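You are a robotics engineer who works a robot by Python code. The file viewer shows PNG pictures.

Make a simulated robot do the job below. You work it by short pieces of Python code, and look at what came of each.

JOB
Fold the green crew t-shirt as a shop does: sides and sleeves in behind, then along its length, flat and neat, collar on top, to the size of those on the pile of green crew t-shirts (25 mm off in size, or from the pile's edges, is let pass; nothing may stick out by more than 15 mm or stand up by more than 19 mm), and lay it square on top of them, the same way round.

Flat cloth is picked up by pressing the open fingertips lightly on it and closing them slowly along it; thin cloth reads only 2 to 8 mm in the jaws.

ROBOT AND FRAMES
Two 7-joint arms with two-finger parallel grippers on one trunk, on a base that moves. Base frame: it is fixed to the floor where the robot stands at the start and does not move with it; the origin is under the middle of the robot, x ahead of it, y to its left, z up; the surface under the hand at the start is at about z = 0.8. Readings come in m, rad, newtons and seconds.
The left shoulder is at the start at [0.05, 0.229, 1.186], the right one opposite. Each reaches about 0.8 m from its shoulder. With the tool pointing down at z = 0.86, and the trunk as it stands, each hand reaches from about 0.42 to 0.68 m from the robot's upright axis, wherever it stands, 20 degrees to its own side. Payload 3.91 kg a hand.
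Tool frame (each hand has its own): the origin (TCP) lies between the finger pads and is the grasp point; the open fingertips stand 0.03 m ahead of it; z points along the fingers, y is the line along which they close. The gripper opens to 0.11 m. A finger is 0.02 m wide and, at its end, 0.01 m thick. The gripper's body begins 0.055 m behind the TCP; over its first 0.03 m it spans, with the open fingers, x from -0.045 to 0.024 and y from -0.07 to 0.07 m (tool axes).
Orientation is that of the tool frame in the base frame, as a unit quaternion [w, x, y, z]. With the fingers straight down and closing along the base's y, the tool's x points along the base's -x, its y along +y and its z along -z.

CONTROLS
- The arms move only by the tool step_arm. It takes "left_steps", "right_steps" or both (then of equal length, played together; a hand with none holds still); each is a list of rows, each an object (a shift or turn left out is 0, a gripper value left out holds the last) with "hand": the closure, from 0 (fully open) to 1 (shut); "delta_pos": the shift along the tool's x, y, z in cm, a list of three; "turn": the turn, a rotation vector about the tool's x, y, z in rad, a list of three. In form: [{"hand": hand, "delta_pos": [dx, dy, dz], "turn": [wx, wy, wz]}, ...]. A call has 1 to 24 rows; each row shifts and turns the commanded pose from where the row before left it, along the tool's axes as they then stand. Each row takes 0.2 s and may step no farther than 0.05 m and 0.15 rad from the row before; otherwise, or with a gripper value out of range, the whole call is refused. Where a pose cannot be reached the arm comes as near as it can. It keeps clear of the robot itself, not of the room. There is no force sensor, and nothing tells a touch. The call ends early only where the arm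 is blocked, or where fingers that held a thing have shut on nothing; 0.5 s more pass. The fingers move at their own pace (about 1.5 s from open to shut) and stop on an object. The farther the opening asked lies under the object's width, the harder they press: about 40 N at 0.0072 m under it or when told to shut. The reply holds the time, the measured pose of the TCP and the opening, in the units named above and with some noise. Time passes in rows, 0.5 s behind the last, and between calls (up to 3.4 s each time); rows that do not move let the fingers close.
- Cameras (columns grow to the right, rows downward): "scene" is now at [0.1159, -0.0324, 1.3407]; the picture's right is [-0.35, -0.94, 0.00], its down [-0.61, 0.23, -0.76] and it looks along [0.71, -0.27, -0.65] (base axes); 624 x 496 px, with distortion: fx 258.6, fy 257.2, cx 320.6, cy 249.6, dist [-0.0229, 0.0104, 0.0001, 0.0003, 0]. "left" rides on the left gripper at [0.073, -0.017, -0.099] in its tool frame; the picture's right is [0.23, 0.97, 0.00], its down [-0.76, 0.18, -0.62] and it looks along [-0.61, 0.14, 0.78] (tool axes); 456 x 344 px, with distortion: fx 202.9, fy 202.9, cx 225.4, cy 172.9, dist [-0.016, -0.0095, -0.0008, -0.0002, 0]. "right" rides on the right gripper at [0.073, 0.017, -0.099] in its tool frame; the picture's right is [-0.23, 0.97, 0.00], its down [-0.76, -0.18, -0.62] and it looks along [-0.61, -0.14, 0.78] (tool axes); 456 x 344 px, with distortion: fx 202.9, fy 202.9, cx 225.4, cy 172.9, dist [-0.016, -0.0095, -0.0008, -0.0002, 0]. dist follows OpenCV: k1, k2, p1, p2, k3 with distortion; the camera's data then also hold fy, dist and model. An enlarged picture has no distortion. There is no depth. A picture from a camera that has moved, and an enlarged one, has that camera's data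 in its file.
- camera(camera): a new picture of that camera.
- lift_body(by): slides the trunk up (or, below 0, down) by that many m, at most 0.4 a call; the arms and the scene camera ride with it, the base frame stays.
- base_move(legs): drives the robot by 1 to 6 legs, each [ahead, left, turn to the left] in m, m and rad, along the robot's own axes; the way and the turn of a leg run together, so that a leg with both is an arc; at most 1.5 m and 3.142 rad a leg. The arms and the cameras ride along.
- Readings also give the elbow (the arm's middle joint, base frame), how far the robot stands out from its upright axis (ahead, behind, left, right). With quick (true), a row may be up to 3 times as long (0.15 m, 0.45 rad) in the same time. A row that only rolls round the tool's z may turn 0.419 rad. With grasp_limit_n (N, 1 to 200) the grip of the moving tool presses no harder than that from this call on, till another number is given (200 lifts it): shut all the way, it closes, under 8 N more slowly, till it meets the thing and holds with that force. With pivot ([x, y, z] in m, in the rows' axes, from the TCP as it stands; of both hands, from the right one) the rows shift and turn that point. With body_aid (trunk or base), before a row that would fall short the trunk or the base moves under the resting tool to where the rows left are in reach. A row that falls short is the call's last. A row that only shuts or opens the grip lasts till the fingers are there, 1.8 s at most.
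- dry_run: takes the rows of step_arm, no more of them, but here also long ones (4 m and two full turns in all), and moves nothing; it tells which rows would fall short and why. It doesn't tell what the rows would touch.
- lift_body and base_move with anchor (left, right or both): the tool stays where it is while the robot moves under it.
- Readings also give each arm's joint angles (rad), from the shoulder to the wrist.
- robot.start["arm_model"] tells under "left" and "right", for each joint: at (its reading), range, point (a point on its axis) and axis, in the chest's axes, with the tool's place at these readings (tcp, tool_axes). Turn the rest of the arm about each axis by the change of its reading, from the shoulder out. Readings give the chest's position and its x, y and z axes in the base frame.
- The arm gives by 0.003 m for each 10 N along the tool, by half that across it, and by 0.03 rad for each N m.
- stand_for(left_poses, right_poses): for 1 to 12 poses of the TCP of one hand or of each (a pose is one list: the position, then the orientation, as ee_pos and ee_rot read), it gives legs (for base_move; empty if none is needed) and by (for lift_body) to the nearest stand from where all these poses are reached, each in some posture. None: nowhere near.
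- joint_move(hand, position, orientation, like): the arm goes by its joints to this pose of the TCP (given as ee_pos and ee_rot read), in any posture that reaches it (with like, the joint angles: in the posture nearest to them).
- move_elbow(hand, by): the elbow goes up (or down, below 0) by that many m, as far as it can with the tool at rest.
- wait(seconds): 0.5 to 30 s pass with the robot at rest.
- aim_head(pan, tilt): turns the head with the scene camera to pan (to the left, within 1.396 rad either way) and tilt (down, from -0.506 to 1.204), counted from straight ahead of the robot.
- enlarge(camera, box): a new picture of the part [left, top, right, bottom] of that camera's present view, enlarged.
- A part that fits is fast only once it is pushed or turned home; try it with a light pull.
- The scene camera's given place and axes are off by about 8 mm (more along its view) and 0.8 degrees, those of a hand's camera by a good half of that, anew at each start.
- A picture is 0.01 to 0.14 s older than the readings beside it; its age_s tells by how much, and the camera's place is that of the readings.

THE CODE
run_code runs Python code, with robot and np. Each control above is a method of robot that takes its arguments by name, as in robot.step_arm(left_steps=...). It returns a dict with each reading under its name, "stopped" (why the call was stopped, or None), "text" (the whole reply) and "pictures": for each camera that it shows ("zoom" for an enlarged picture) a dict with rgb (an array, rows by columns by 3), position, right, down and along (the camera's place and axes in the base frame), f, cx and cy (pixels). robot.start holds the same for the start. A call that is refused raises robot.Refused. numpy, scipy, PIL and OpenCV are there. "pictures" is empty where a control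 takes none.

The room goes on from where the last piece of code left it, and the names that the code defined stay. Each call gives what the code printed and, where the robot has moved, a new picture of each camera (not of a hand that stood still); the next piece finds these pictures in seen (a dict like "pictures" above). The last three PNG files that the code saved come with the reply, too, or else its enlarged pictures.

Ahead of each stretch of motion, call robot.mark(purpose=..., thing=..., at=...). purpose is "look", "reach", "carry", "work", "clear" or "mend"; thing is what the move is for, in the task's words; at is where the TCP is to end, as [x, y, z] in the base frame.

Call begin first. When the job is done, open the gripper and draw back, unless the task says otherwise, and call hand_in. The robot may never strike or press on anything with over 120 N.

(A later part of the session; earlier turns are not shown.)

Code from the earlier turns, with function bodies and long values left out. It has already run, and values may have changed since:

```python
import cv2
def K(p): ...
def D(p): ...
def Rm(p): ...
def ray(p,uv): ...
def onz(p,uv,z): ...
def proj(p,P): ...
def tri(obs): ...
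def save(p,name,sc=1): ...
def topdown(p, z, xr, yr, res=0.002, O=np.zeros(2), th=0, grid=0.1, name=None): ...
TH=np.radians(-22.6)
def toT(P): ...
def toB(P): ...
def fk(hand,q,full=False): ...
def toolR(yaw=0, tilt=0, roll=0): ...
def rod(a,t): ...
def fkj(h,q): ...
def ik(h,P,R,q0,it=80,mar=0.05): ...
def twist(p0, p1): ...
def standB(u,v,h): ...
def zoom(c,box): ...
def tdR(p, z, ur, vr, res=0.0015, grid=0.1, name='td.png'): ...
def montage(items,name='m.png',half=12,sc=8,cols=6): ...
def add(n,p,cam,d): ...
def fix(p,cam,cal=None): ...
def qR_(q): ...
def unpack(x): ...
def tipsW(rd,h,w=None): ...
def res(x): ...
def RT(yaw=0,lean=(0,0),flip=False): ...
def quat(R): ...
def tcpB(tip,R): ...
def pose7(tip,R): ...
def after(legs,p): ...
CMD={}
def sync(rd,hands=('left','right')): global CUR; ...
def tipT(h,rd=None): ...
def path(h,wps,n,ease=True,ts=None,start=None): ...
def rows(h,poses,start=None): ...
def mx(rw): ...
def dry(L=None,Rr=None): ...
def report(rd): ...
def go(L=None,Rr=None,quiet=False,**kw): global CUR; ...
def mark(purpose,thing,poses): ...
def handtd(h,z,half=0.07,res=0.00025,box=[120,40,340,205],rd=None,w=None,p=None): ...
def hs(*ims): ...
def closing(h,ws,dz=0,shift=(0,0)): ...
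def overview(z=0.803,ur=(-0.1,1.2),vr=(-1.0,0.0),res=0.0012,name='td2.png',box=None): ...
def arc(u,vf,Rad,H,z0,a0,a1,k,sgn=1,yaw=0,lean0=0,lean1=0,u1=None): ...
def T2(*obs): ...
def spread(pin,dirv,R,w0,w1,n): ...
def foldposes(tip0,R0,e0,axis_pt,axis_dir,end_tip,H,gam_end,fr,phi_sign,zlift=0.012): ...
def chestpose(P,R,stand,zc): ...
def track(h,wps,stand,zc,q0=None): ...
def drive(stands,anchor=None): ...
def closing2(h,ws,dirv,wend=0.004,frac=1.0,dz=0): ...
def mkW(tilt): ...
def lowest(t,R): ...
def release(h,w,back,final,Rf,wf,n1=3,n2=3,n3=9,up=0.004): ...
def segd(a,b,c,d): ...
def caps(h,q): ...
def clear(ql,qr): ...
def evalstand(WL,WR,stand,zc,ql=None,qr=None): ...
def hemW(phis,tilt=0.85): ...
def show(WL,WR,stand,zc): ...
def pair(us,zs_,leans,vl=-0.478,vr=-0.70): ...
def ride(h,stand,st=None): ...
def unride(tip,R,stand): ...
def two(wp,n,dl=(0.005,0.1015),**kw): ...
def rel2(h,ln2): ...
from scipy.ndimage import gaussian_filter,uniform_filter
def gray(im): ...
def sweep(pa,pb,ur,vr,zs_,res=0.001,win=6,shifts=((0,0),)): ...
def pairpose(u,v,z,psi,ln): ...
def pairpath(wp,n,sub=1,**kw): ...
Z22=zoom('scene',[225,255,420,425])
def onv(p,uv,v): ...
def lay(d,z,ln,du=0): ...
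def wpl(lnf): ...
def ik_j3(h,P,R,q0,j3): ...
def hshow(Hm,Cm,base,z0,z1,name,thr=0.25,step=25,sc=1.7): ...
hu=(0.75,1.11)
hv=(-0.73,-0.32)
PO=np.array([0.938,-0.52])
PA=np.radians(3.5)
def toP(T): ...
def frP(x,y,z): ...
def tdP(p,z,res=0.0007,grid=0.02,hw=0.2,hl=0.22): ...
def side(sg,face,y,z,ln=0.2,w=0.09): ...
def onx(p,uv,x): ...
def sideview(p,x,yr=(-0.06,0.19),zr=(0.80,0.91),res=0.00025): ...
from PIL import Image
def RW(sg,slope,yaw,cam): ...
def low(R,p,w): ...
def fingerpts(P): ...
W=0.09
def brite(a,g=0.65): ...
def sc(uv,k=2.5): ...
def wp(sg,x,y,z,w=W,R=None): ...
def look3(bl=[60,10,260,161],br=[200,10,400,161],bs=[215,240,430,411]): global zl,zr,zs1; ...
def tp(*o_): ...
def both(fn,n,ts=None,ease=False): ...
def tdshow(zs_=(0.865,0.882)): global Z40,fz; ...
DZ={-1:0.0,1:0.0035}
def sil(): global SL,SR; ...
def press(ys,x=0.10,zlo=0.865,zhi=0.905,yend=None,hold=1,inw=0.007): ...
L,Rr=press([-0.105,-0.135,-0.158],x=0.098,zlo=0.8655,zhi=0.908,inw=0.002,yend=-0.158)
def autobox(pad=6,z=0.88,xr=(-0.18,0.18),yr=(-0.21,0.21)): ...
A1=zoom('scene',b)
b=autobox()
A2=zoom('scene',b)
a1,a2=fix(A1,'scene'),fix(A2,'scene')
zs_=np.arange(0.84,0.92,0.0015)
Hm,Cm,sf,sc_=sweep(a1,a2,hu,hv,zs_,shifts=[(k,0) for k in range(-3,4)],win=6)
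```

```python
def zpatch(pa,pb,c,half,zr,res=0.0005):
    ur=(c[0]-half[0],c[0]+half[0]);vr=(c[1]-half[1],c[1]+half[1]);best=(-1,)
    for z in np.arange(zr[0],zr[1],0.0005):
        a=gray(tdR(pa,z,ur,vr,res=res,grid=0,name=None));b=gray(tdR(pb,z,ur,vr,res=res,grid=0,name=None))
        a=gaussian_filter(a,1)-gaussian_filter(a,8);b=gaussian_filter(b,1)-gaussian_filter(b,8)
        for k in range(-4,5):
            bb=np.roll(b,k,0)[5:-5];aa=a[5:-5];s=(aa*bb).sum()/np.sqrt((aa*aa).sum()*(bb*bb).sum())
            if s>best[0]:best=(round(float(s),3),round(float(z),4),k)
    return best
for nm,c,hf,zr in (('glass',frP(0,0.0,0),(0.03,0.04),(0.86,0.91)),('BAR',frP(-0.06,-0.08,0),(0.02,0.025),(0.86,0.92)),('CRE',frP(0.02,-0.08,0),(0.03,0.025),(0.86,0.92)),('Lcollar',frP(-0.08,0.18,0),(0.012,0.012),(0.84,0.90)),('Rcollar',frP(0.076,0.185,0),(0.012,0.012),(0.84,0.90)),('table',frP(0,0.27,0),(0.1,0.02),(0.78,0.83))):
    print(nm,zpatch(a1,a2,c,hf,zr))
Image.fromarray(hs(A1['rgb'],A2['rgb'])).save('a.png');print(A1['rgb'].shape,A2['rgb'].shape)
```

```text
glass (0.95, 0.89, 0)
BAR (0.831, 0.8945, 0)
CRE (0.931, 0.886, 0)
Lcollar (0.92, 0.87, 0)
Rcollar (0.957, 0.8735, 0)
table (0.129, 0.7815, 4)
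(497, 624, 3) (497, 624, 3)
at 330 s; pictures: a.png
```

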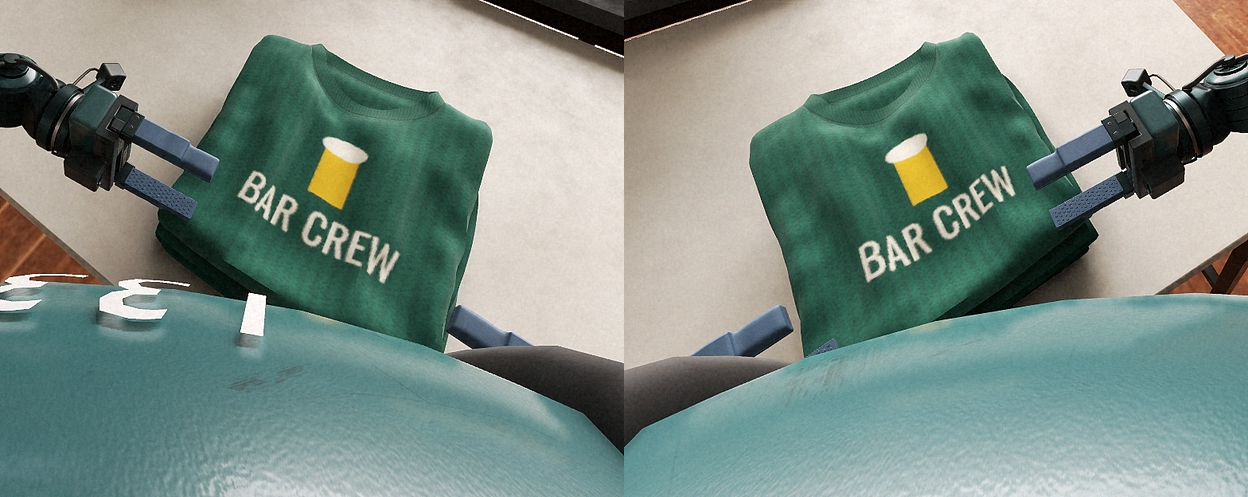

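```python
o=robot.aim_head(pan=0.0,tilt=0.75)
RWs={-1:RW(-1,0.22,0.10,1),1:RW(1,0.22,0.10,1)}
def wp(sg,x,y,z,w=None,R=None):
    R=RWs[sg] if R is None else R;w=W if w is None else w
    return (low(R,frP(sg*x,y,z),w),R,w)
W=0.108
L0,R0=both(lambda sg:[wp(sg,0.052 if sg<0 else 0.044,-0.113,0.912+DZ[sg])],4)
L,Rr=press([-0.11,-0.06],x=(0.057,0.049),zlo=0.866,zhi=0.906,inw=-0.004,yend=-0.01)
L=L0+L;Rr=R0+Rr
dry(L,Rr)
mark('work','green crew t-shirt',L)
o=go(L,Rr)
L,Rr=press([-0.01,0.04],x=(0.057,0.049),zlo=0.866,zhi=0.906,inw=(-0.001,-0.003),yend=0.11)
for P,sg in ((L,-1),(Rr,1)):
    for x,y in ((0.085,0.095),(0.108,0.108)):
        t,R,w=wp(sg,x,y,0.912+DZ[sg]);P.append([tcpB(t,R),R,w])
dry(L,Rr)
mark('work','green crew t-shirt',L)
o=go(L,Rr)
sil();tdshow()
```

```text
{'left_steps': (np.float64(3.04), np.float64(0.035)), 'right_steps': (np.float64(3.04), np.float64(0.035))}
every row is in reach
stopped: None t 335.5 base [ 0.9677 -0.9786 93.5322] chest z 1.2629
left tip [ 0.8987 -0.5611  0.9687] err mm [-0.7 -0.   0.2] rot err [ 0.002 -0.002  0.002] w 0.1081 q [0.396, 0.745, -0.787, 1.73, -1.021, 0.806, 0.127] elb [ 0.53 -0.85  1.05]
right tip [ 0.9738 -0.5572  0.9712] err mm [ 0.5 -0.7 -0.8] rot err [ 0.002  0.002 -0.002] w 0.1084 q [0.773, 0.881, -1.325, 1.738, -0.522, 0.579, -0.194] elb [ 1.41 -0.75  1.11]
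{'left_steps': (np.float64(3.97), np.float64(0.0)), 'right_steps': (np.float64(4.66), np.float64(0.0))}
every row is in reach
stopped: None t 339.2 base [ 0.9676 -0.9787 93.5322] chest z 1.2619
left tip [ 0.8364 -0.4171  0.9756] err mm [-1.  -0.5  1.1] rot err [-0.003  0.    -0.002] w 0.1081 q [0.768, 0.506, -0.761, 0.998, -0.927, 1.203, -0.044] elb [ 0.58 -0.75  1.07]
right tip [ 1.0255 -0.4058  0.9779] err mm [ 0.3 -0.7 -0. ] rot err [ 0.006  0.002 -0.001] w 0.1084 q [0.981, 0.618, -1.271, 1.002, -0.456, 1.066, -0.23] elb [ 1.34 -0.68  1.12]
[-0.2333  0.1652  0.9914] [0.2286 0.1692 0.9851]
at 339 s; pictures: scene, right, left, sil.png, z.png
```

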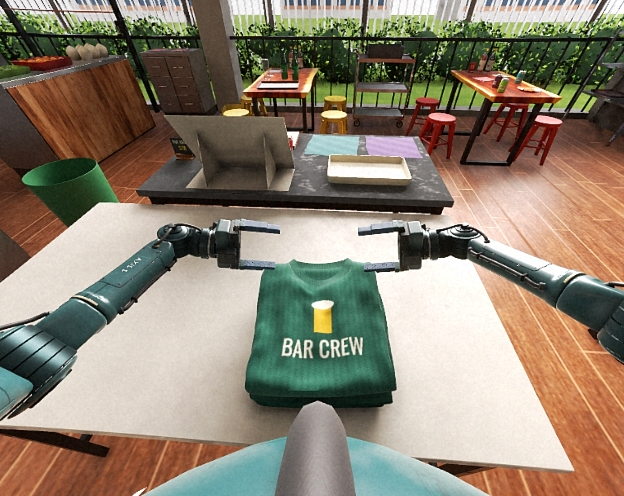

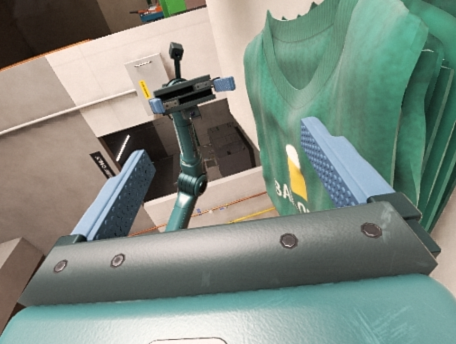

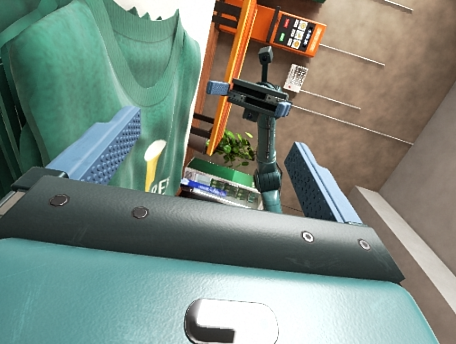

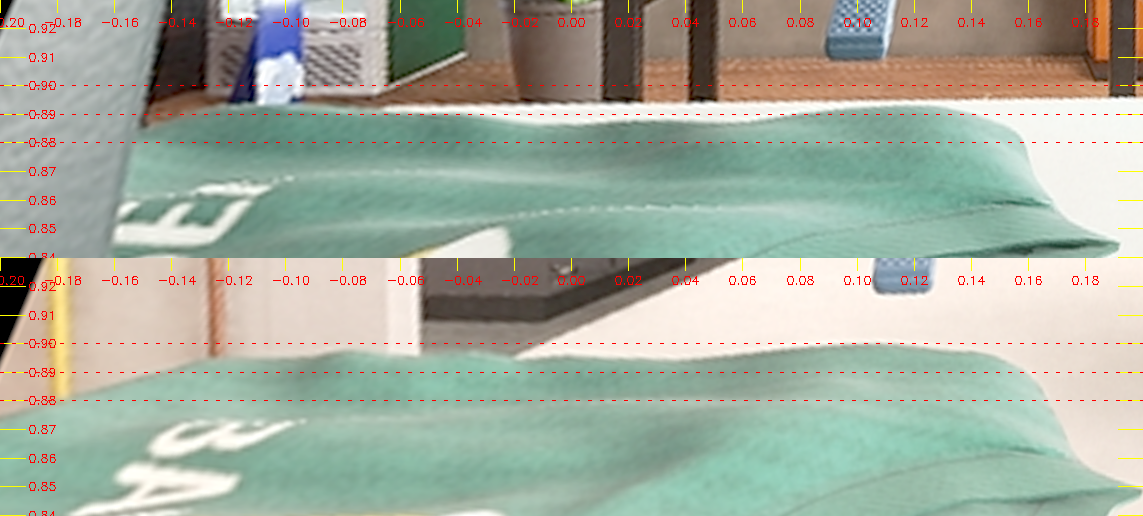

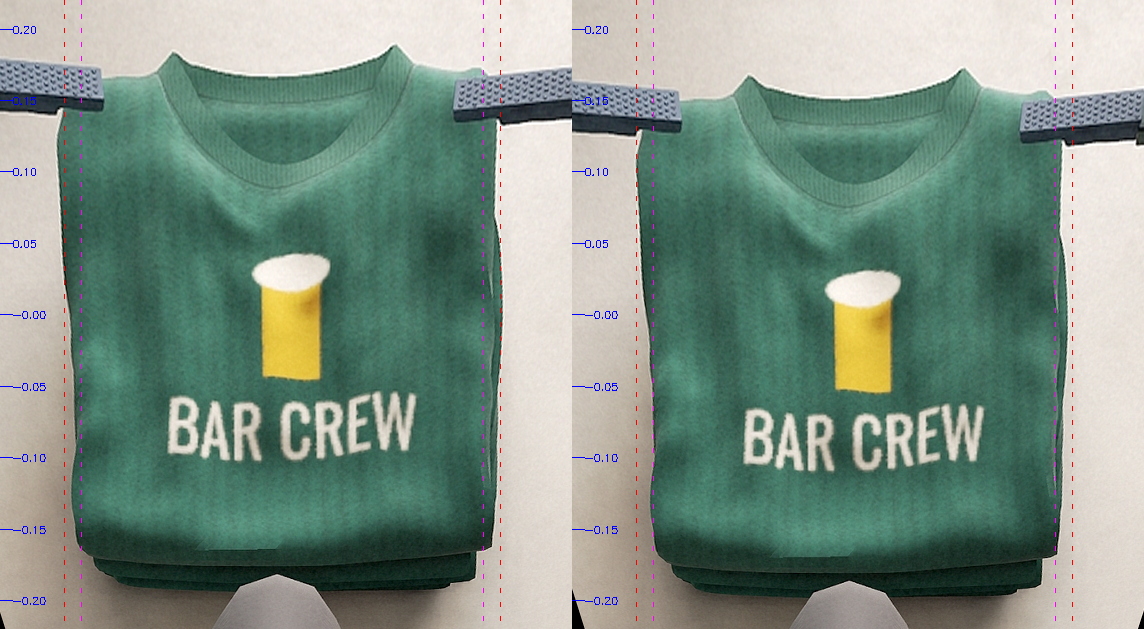

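```python
RWs={-1:RW(-1,0.1,0.10,1),1:RW(1,0.1,0.10,1)}
def seq(h,sg,pts):
    P=[]
    for x,y,z in pts:
        t,R,w=wp(sg,x,y,z+DZ[sg]);P.append([tcpB(t,R),R,w])
    return P
L=seq('left',-1,[(0.108,0.105,0.90),(0.107,0.104,0.886),(0.105,0.104,0.878),(0.101,0.104,0.876),(0.098,0.104,0.874),(0.096,0.104,0.868),(0.096,0.104,0.865),(0.096,0.104,0.865),(0.096,0.104,0.865),(0.096,0.104,0.886),(0.098,0.104,0.905),(0.12,0.10,0.912),(0.15,0.09,0.912),(0.175,0.08,0.908)])
Rr=seq('right',1,[(0.098,0.110,0.905),(0.088,0.112,0.898),(0.086,0.112,0.886),(0.086,0.112,0.876),(0.086,0.112,0.869),(0.086,0.112,0.865),(0.086,0.112,0.864),(0.086,0.112,0.864),(0.086,0.112,0.864),(0.086,0.112,0.886),(0.09,0.11,0.905),(0.12,0.10,0.912),(0.15,0.08,0.908),(0.175,0.06,0.895)])
dry(L,Rr)
mark('work','green crew t-shirt',L)
o=go(L,Rr)
sil();tdshow()
Image.fromarray(hs(brite(zoom('left',[30,0,270,215])['rgb'],0.75),brite(zoom('right',[190,0,430,215])['rgb'],0.75))).resize((1368,516),Image.LANCZOS).save('lr.png')
```

```text
{'left_steps': (np.float64(3.16), np.float64(0.12)), 'right_steps': (np.float64(3.63), np.float64(0.12))}
every row is in reach
stopped: None t 342.6 base [ 0.9677 -0.9786 93.5322] chest z 1.2634
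left tip [ 0.7637 -0.4505  0.9716] err mm [-1.  -0.7 -0.1] rot err [ 0.     0.    -0.004] w 0.1081 q [0.66, 0.609, -0.658, 0.96, -0.789, 1.367, -0.182] elb [ 0.56 -0.78  1.07]
right tip [ 1.1029 -0.4501  0.9613] err mm [ 0.3 -1.  -0.9] rot err [ 0.001  0.001 -0.   ] w 0.1084 q [0.815, 0.777, -1.185, 1.04, -0.332, 1.223, -0.398] elb [ 1.38 -0.73  1.11]
[-0.3089  0.1364  0.9725] [0.3033 0.1203 0.954 ]
at 343 s; pictures: scene, right, left, sil.png, z.png, lr.png
```

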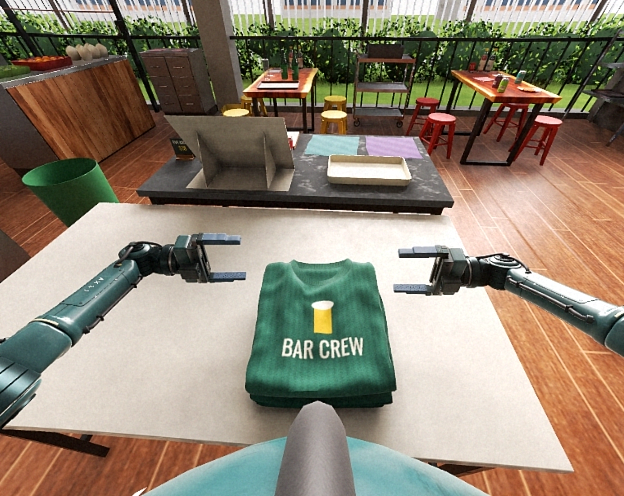

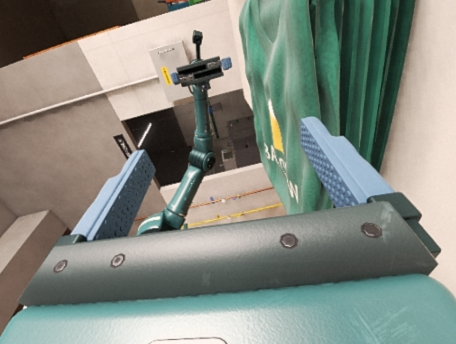

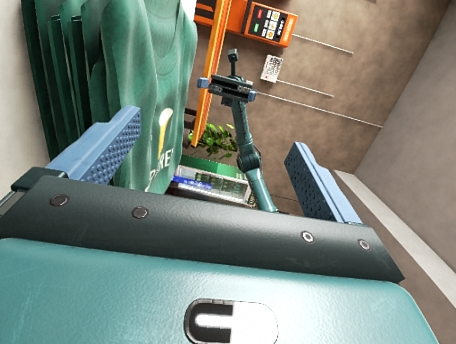

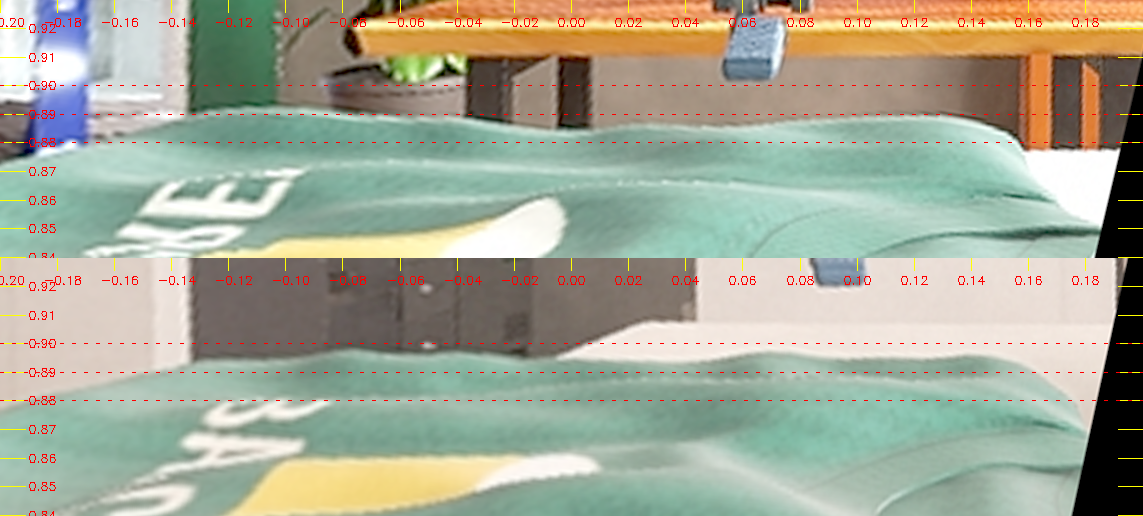

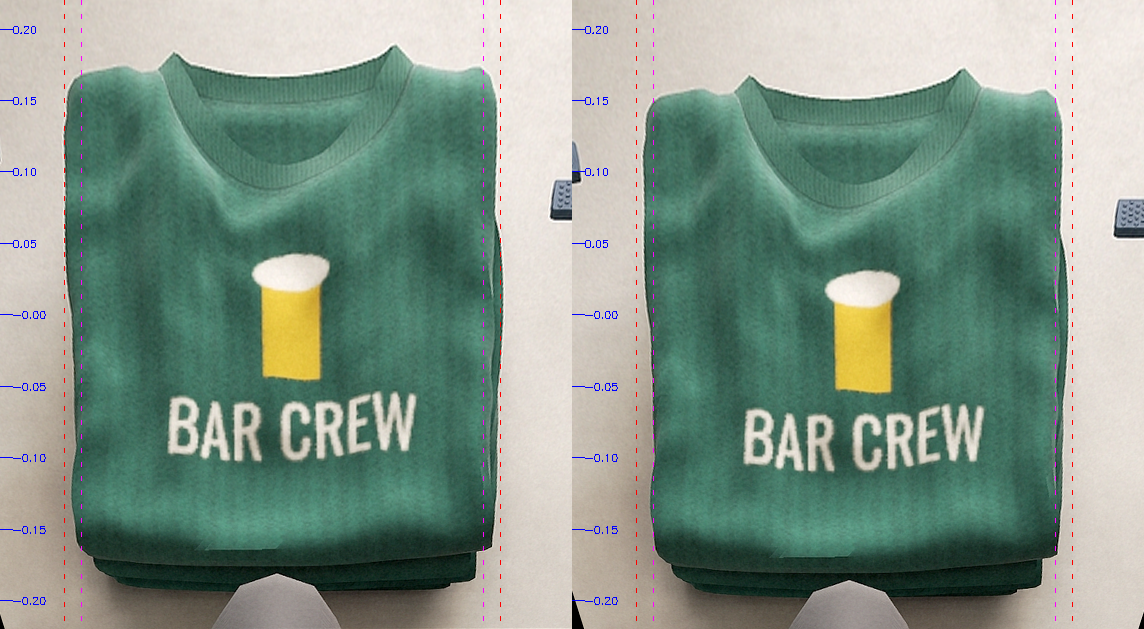

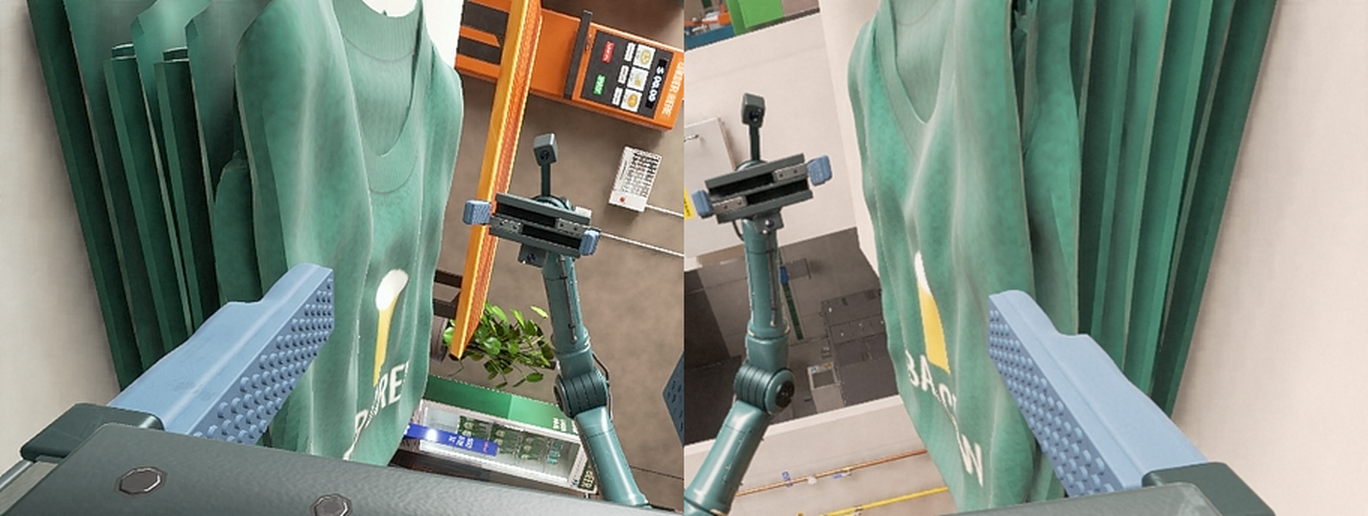

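```python
EL=fix(zoom('left',[40,0,240,215]),'left');ER=fix(zoom('right',[220,0,420,215]),'right')
a=sideview(EL,-0.145,yr=(-0.1,0.18),zr=(0.82,0.90),res=0.00025);b=sideview(ER,0.147,yr=(-0.1,0.18),zr=(0.82,0.90),res=0.00025)
Image.fromarray(np.vstack([a,b])).save('sil.png')
ZL=fix(zoom('scene',[225,255,305,405]),'scene');ZR=fix(zoom('scene',[340,255,420,405]),'scene')
def strip(p,z,xr,res=0.0004):
    im=topdown(p,z,(-0.2,0.2),(-xr[1],-xr[0]),res=res,O=toB(PO),th=TH+np.pi/2+PA,grid=0)
    im=brite(im,0.6).copy()
    for x in np.arange(np.ceil(xr[0]*100),xr[1]*100)/100:
        j=int(round((x-xr[0])/res))
        for i in range(0,im.shape[0],25): cv2.line(im,(j,i),(j,i+2),(255,0,0) if abs(abs(x)-0.15)<1e-6 else (255,255,0),1)
    for y in np.arange(-0.15,0.2,0.05):
        i=int(round((0.2-y)/res));cv2.putText(im,'%.2f'%y,(2,i+4),0,0.4,(0,0,255),1)
    return im
Image.fromarray(hs(strip(ZL,0.865,(-0.19,-0.10)),strip(ZR,0.865,(0.10,0.19)),strip(fix(Z22,'scene'),0.85,(-0.19,-0.10)),strip(fix(Z22,'scene'),0.85,(0.10,0.19)))).save('e.png')
```

```text
at 343 s; pictures: sil.png, e.png
```

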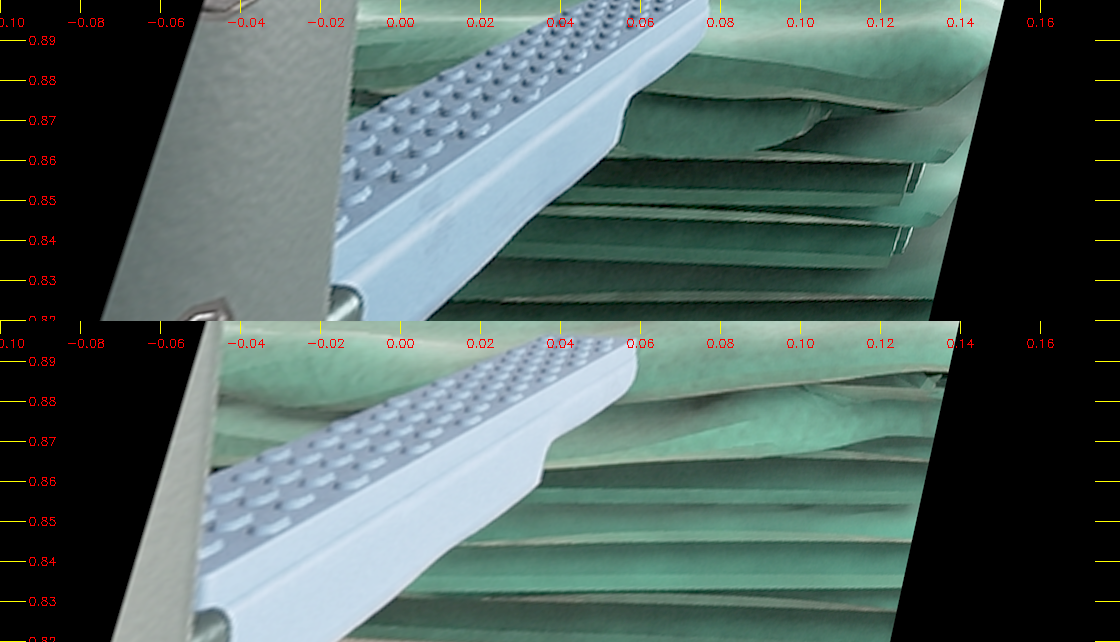

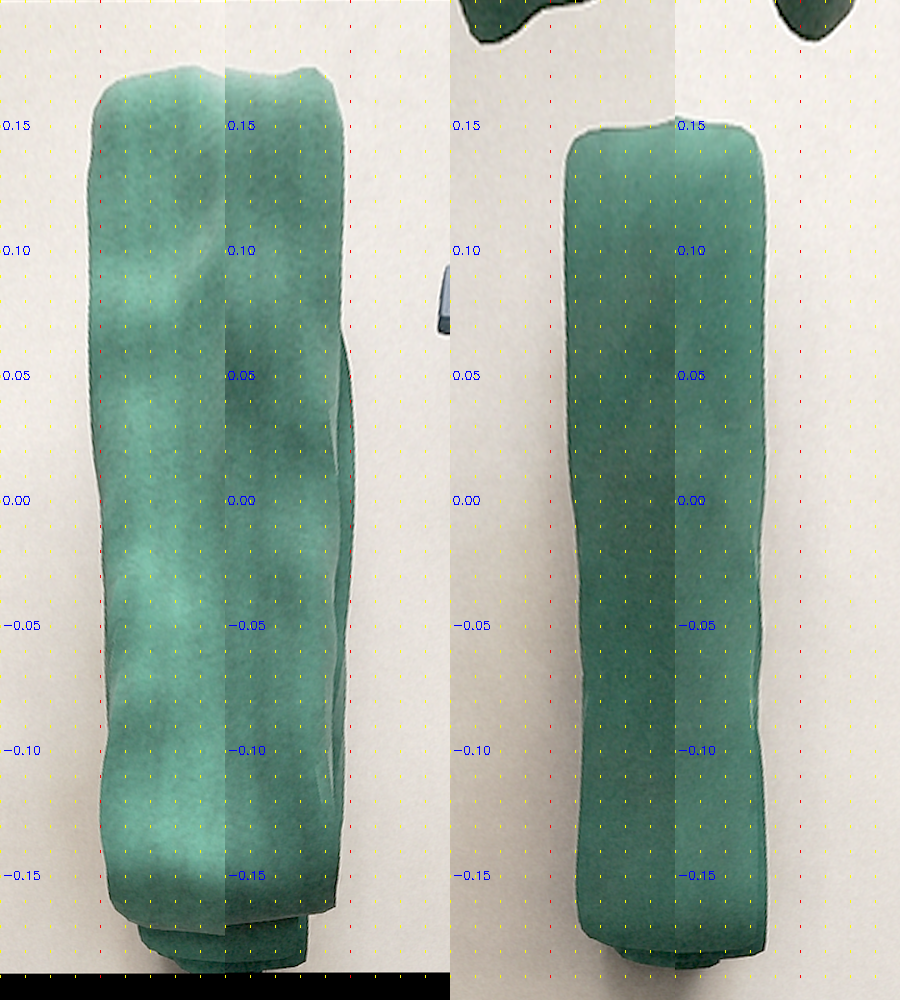

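```python
RWs={-1:RW(-1,0.16,0.08,1),1:RW(1,0.16,0.08,1)}
L=seq('left',-1,[(0.172,0.10,0.895),(0.168,0.112,0.880),(0.160,0.115,0.8725),(0.148,0.115,0.8715),(0.138,0.115,0.8715),(0.129,0.115,0.8715),(0.123,0.115,0.8715),(0.123,0.115,0.8715),(0.14,0.115,0.8715),(0.16,0.11,0.8715),(0.168,0.08,0.871),(0.168,0.055,0.87)])
Rr=seq('right',1,[(0.176,0.045,0.882),(0.174,0.033,0.869),(0.166,0.028,0.8625),(0.153,0.028,0.862),(0.142,0.028,0.8622),(0.132,0.028,0.8625),(0.124,0.028,0.863),(0.124,0.028,0.863),(0.14,0.028,0.8645),(0.162,0.025,0.865),(0.172,0.0,0.864),(0.172,-0.02,0.8625)])
dry(L,Rr)
mark('mend','green crew t-shirt',L)
o=go(L,Rr)
def edges():
    global ZL,ZR
    ZL=fix(zoom('scene',[225,255,305,405]),'scene');ZR=fix(zoom('scene',[340,255,420,405]),'scene')
    Image.fromarray(hs(strip(ZL,0.875,(-0.19,-0.10)),strip(ZR,0.865,(0.10,0.19)))).save('e.png')
edges();sil()
```

```text
{'left_steps': (np.float64(3.11), np.float64(0.063)), 'right_steps': (np.float64(2.69), np.float64(0.063))}
every row is in reach
stopped: None t 345.5 base [ 0.9677 -0.9786 93.5322] chest z 1.2634
left tip [ 0.7765 -0.475   0.9329] err mm [-0.6 -1.1 -0.3] rot err [-0.003 -0.    -0.002] w 0.1081 q [0.59, 0.62, -0.688, 1.012, -0.824, 1.321, -0.223] elb [ 0.55 -0.79  1.06]
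right tip [ 1.1008 -0.53    0.9285] err mm [ 0.1 -0.7 -0.7] rot err [-0.     0.    -0.002] w 0.1084 q [0.641, 0.944, -1.178, 1.36, -0.358, 1.056, -0.463] elb [ 1.42 -0.78  1.11]
[-0.2961  0.114   0.9413] [0.2952 0.0436 0.929 ]
at 345 s; pictures: scene, right, left, e.png, sil.png
```

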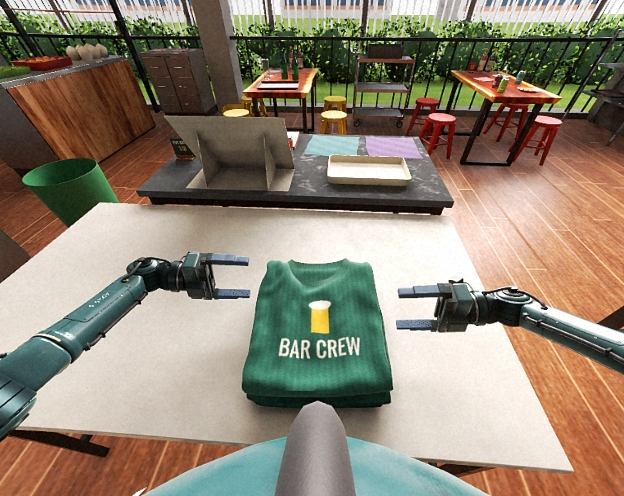

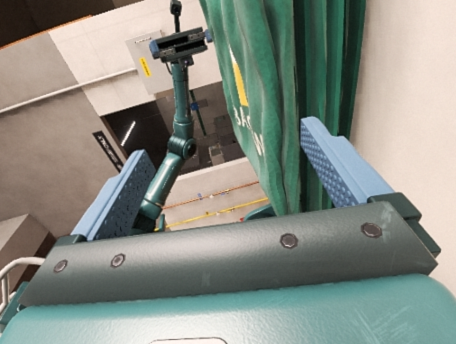

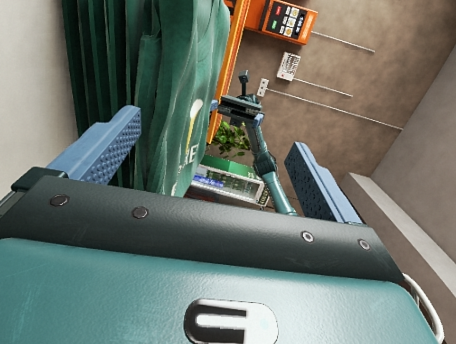

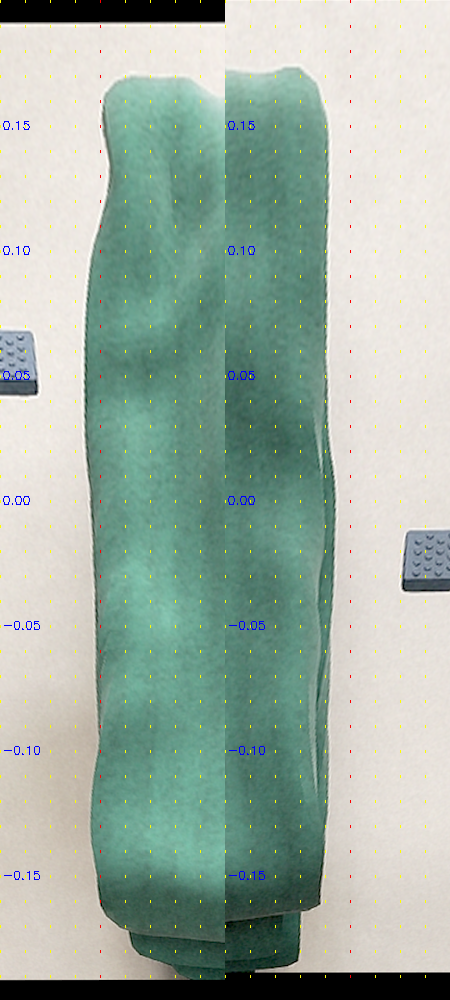

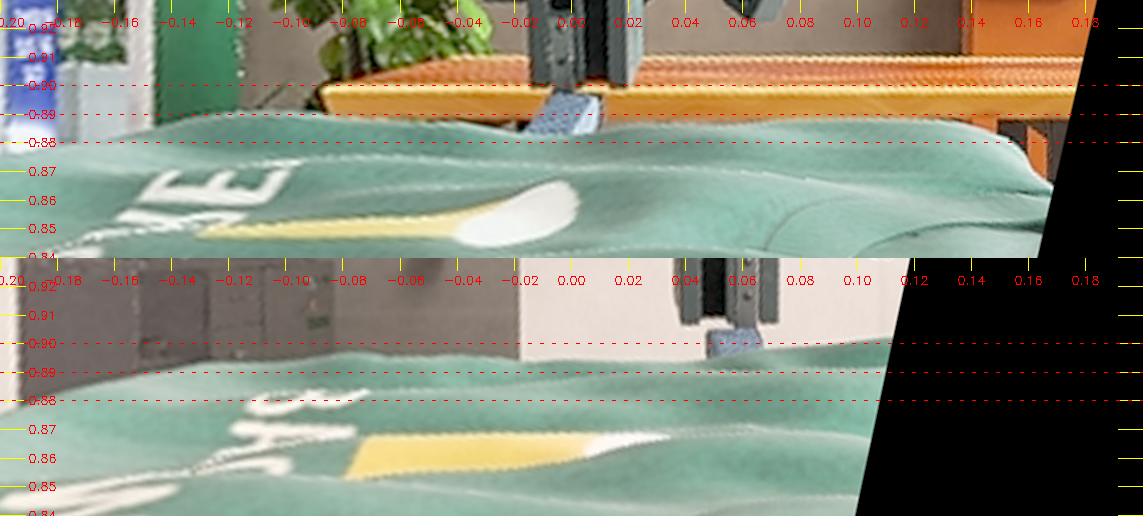

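```python
L=seq('left',-1,[(0.158,0.052,0.869),(0.148,0.05,0.8685),(0.139,0.05,0.8685),(0.131,0.05,0.8685),(0.124,0.05,0.8685),(0.124,0.05,0.8685),(0.14,0.05,0.869),(0.16,0.052,0.872),(0.175,0.065,0.888),(0.175,0.085,0.905)])
Rr=seq('right',1,[(0.158,-0.005,0.8625),(0.146,0.0,0.8625),(0.139,0.0,0.8625),(0.133,0.0,0.863),(0.13,0.0,0.863),(0.13,0.0,0.863),(0.143,0.0,0.8645),(0.162,0.005,0.868),(0.178,0.04,0.885),(0.182,0.08,0.90)])
dry(L,Rr)
mark('mend','green crew t-shirt',L)
o=go(L,Rr)
edges();sil();tdshow((0.865,0.878))
```

```text
{'left_steps': (np.float64(2.62), np.float64(0.0)), 'right_steps': (np.float64(4.29), np.float64(0.0))}
every row is in reach
stopped: None t 348.1 base [ 0.9676 -0.9787 93.5322] chest z 1.2622
left tip [ 0.7684 -0.4448  0.9684] err mm [ 0.2 -0.4  0.2] rot err [-0.003 -0.002  0.   ] w 0.1081 q [0.698, 0.592, -0.665, 0.939, -0.859, 1.381, -0.154] elb [ 0.56 -0.77  1.07]
right tip [ 1.1053 -0.4302  0.9659] err mm [ 0.7 -1.3 -0.8] rot err [ 0.    -0.003  0.001] w 0.1084 q [0.897, 0.728, -1.206, 0.939, -0.398, 1.274, -0.34] elb [ 1.37 -0.71  1.12]
[-0.3024  0.1447  0.9771] [0.3055 0.1434 0.966 ]
at 348 s; pictures: scene, right, left, e.png, sil.png, z.png
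```

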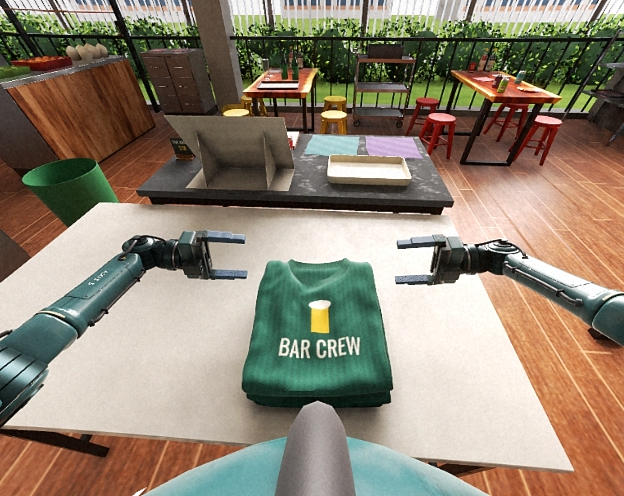

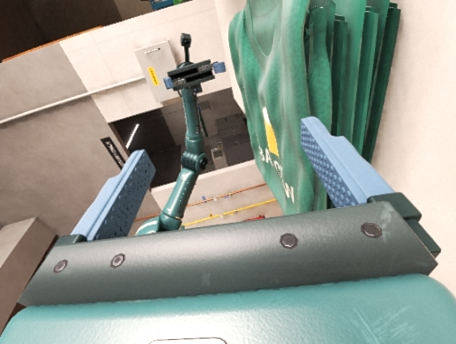

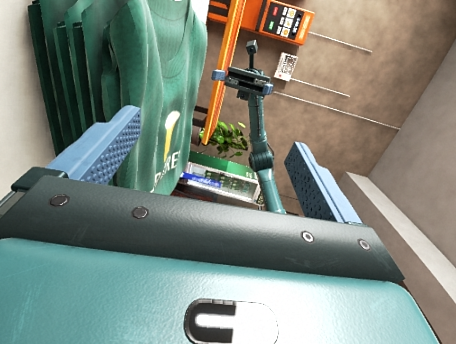

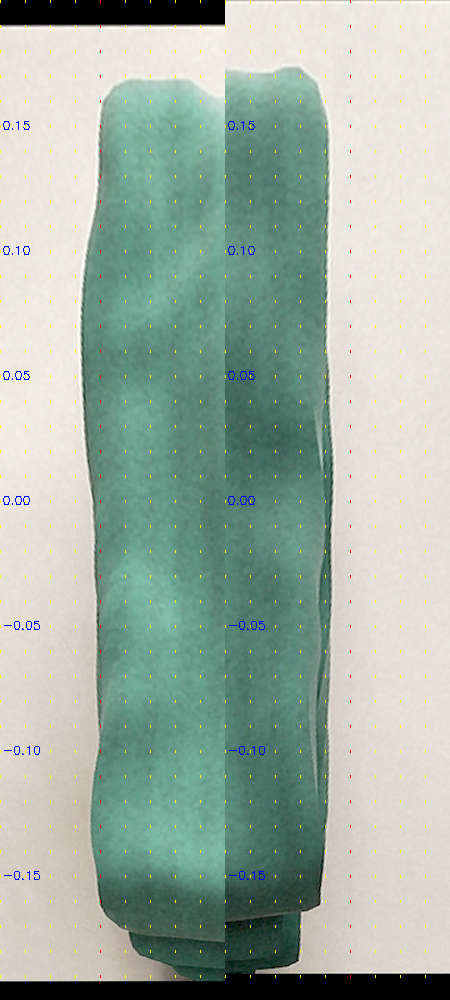

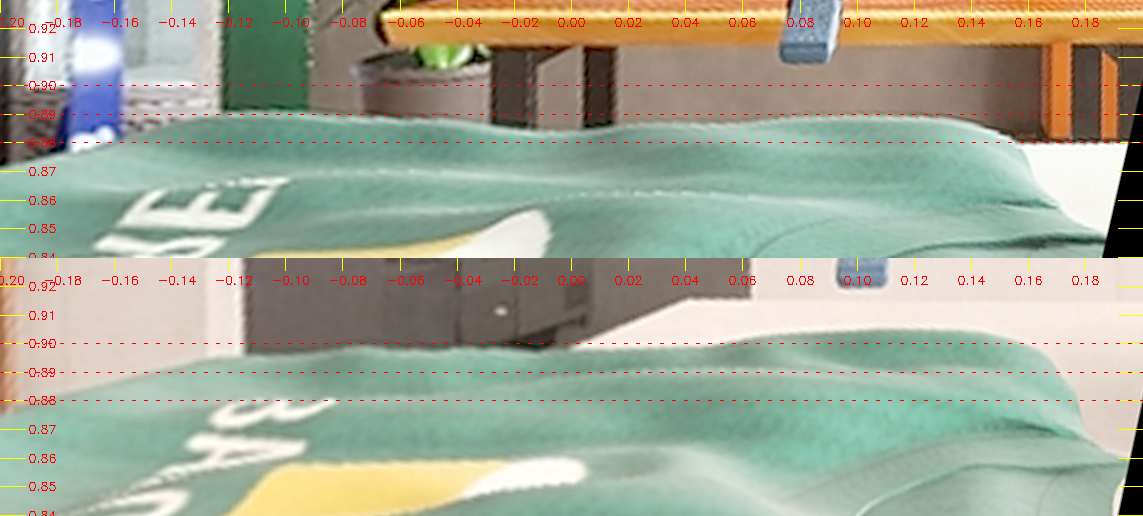

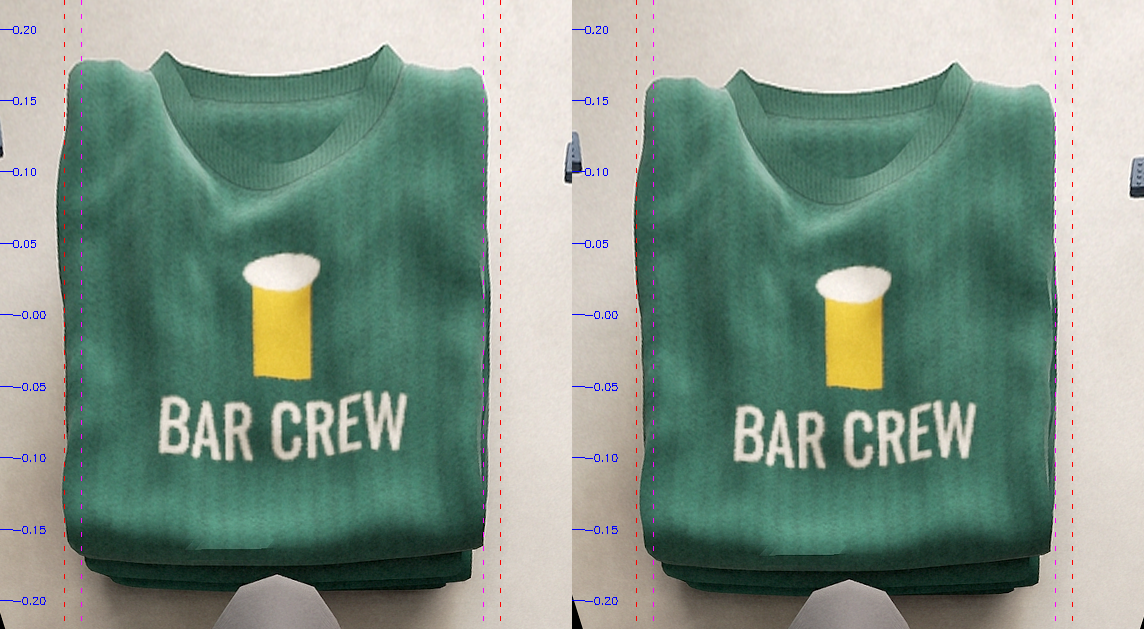

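```python
ELz=zoom('left',[40,0,200,121]);EL=fix(ELz,'left');ER=fix(zoom('right',[240,0,420,215]),'right')
Image.fromarray(brite(ELz['rgb'],0.6)).resize((1140,860),Image.LANCZOS).save('l.png')
a=sideview(fix(zoom('left',[40,0,240,215]),'left'),-0.148,yr=(-0.1,0.18),zr=(0.82,0.91),res=0.00025);b=sideview(ER,0.138,yr=(-0.1,0.18),zr=(0.82,0.91),res=0.00025)
Image.fromarray(np.vstack([a,b])).save('sil.png')
ZL2=zoom('scene',[235,255,305,335]);Image.fromarray(brite(ZL2['rgb'],0.55)).resize((1000,796),Image.LANCZOS).save('z.png')
```

```text
at 348 s; pictures: l.png, sil.png, z.png
```

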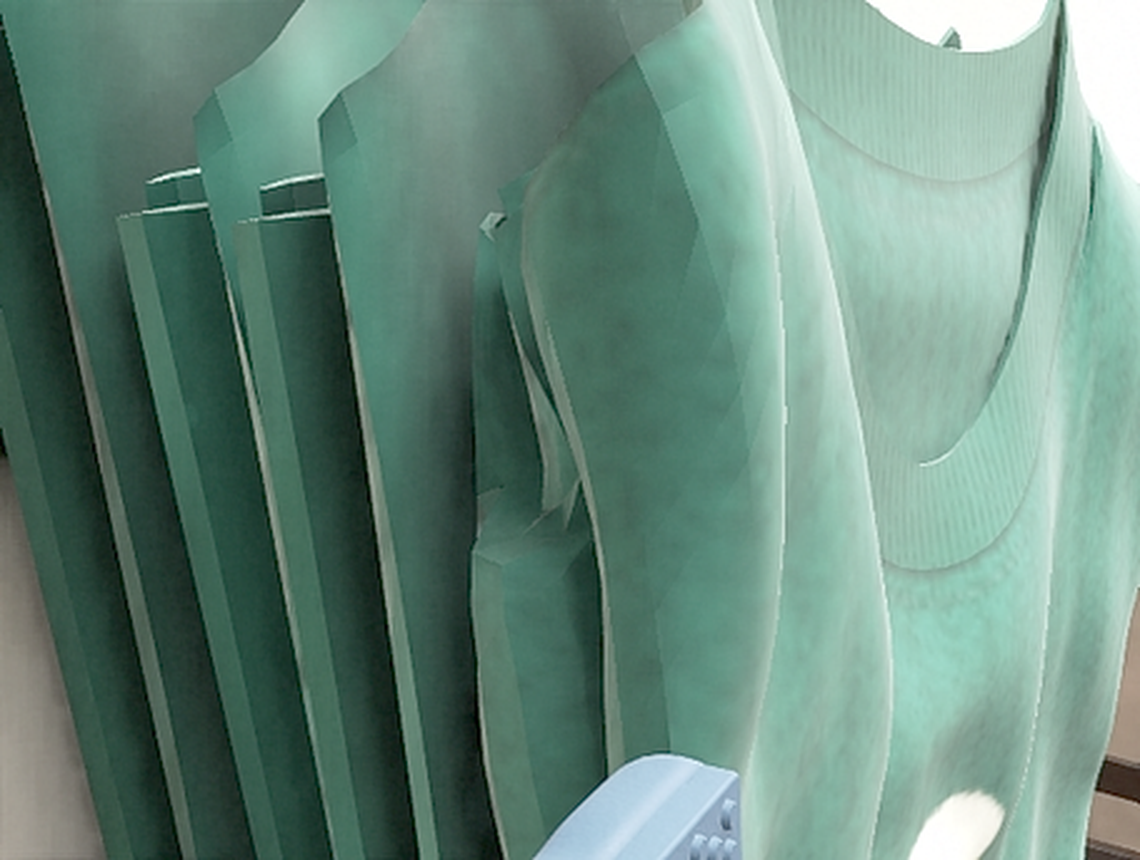

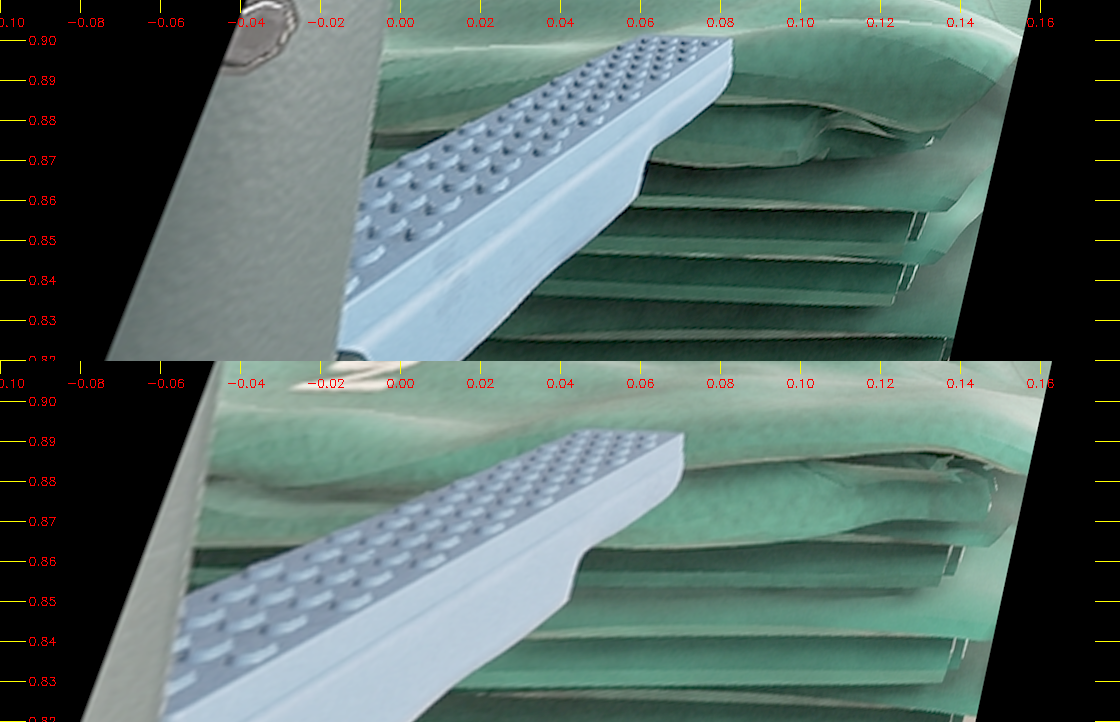

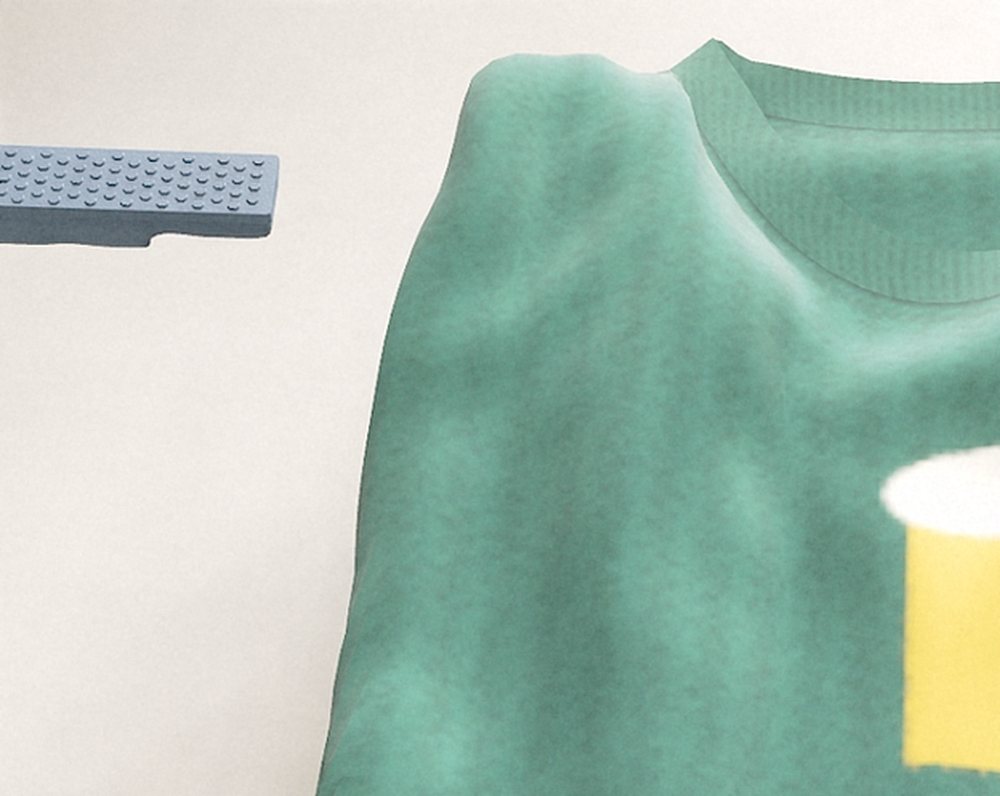

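```python
RWs={-1:RW(-1,0.1,0.10,1),1:RW(1,0.1,0.10,1)}
def stroke(x0,x1,y,yn,zlo=0.8645):
    d=x1-x0
    return [(x0,y,0.903),(x0,y,0.889),(x0+0.15*d,y,0.880),(x0+0.5*d,y,0.8765),(x0+0.85*d,y,0.8745),(x1,y,0.869),(x1,y,zlo),(x1,y,zlo),(x1,y,0.886),(x1,y+0.4*(yn-y),0.904)]
L=seq('left',-1,[(0.155,0.08,0.912),(0.125,0.073,0.912)]+stroke(0.114,0.098,0.07,0.12)+stroke(0.108,0.098,0.12,0.12)+[(0.13,0.11,0.914),(0.17,0.10,0.914)])
Rr=seq('right',1,[(0.15,0.08,0.908),(0.112,0.078,0.91)]+stroke(0.088,0.093,0.075,0.125)+stroke(0.083,0.086,0.125,0.125)+[(0.125,0.11,0.914),(0.17,0.10,0.914)])
dry(L,Rr)
mark('work','green crew t-shirt',L)
o=go(L,Rr)
edges();sil();tdshow((0.865,0.878))
```

```text
{'left_steps': (np.float64(4.12), np.float64(0.063)), 'right_steps': (np.float64(4.61), np.float64(0.063))}
every row is in reach
stopped: None t 353.5 base [ 0.9677 -0.9786 93.5322] chest z 1.2627
left tip [ 0.7675 -0.4302  0.9777] err mm [-1.  -0.6 -0. ] rot err [ 0.001  0.001 -0.003] w 0.1081 q [0.733, 0.553, -0.656, 0.853, -0.822, 1.403, -0.182] elb [ 0.57 -0.76  1.07]
right tip [ 1.0953 -0.4104  0.9807] err mm [ 0.1 -0.8 -0.5] rot err [ 0.    -0.001 -0.004] w 0.1084 q [0.913, 0.663, -1.169, 0.852, -0.379, 1.306, -0.34] elb [ 1.35 -0.7   1.11]
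[-0.3041  0.1563  0.9785] [0.2979 0.1609 0.9736]
at 354 s; pictures: scene, right, left, e.png, sil.png, z.png
```

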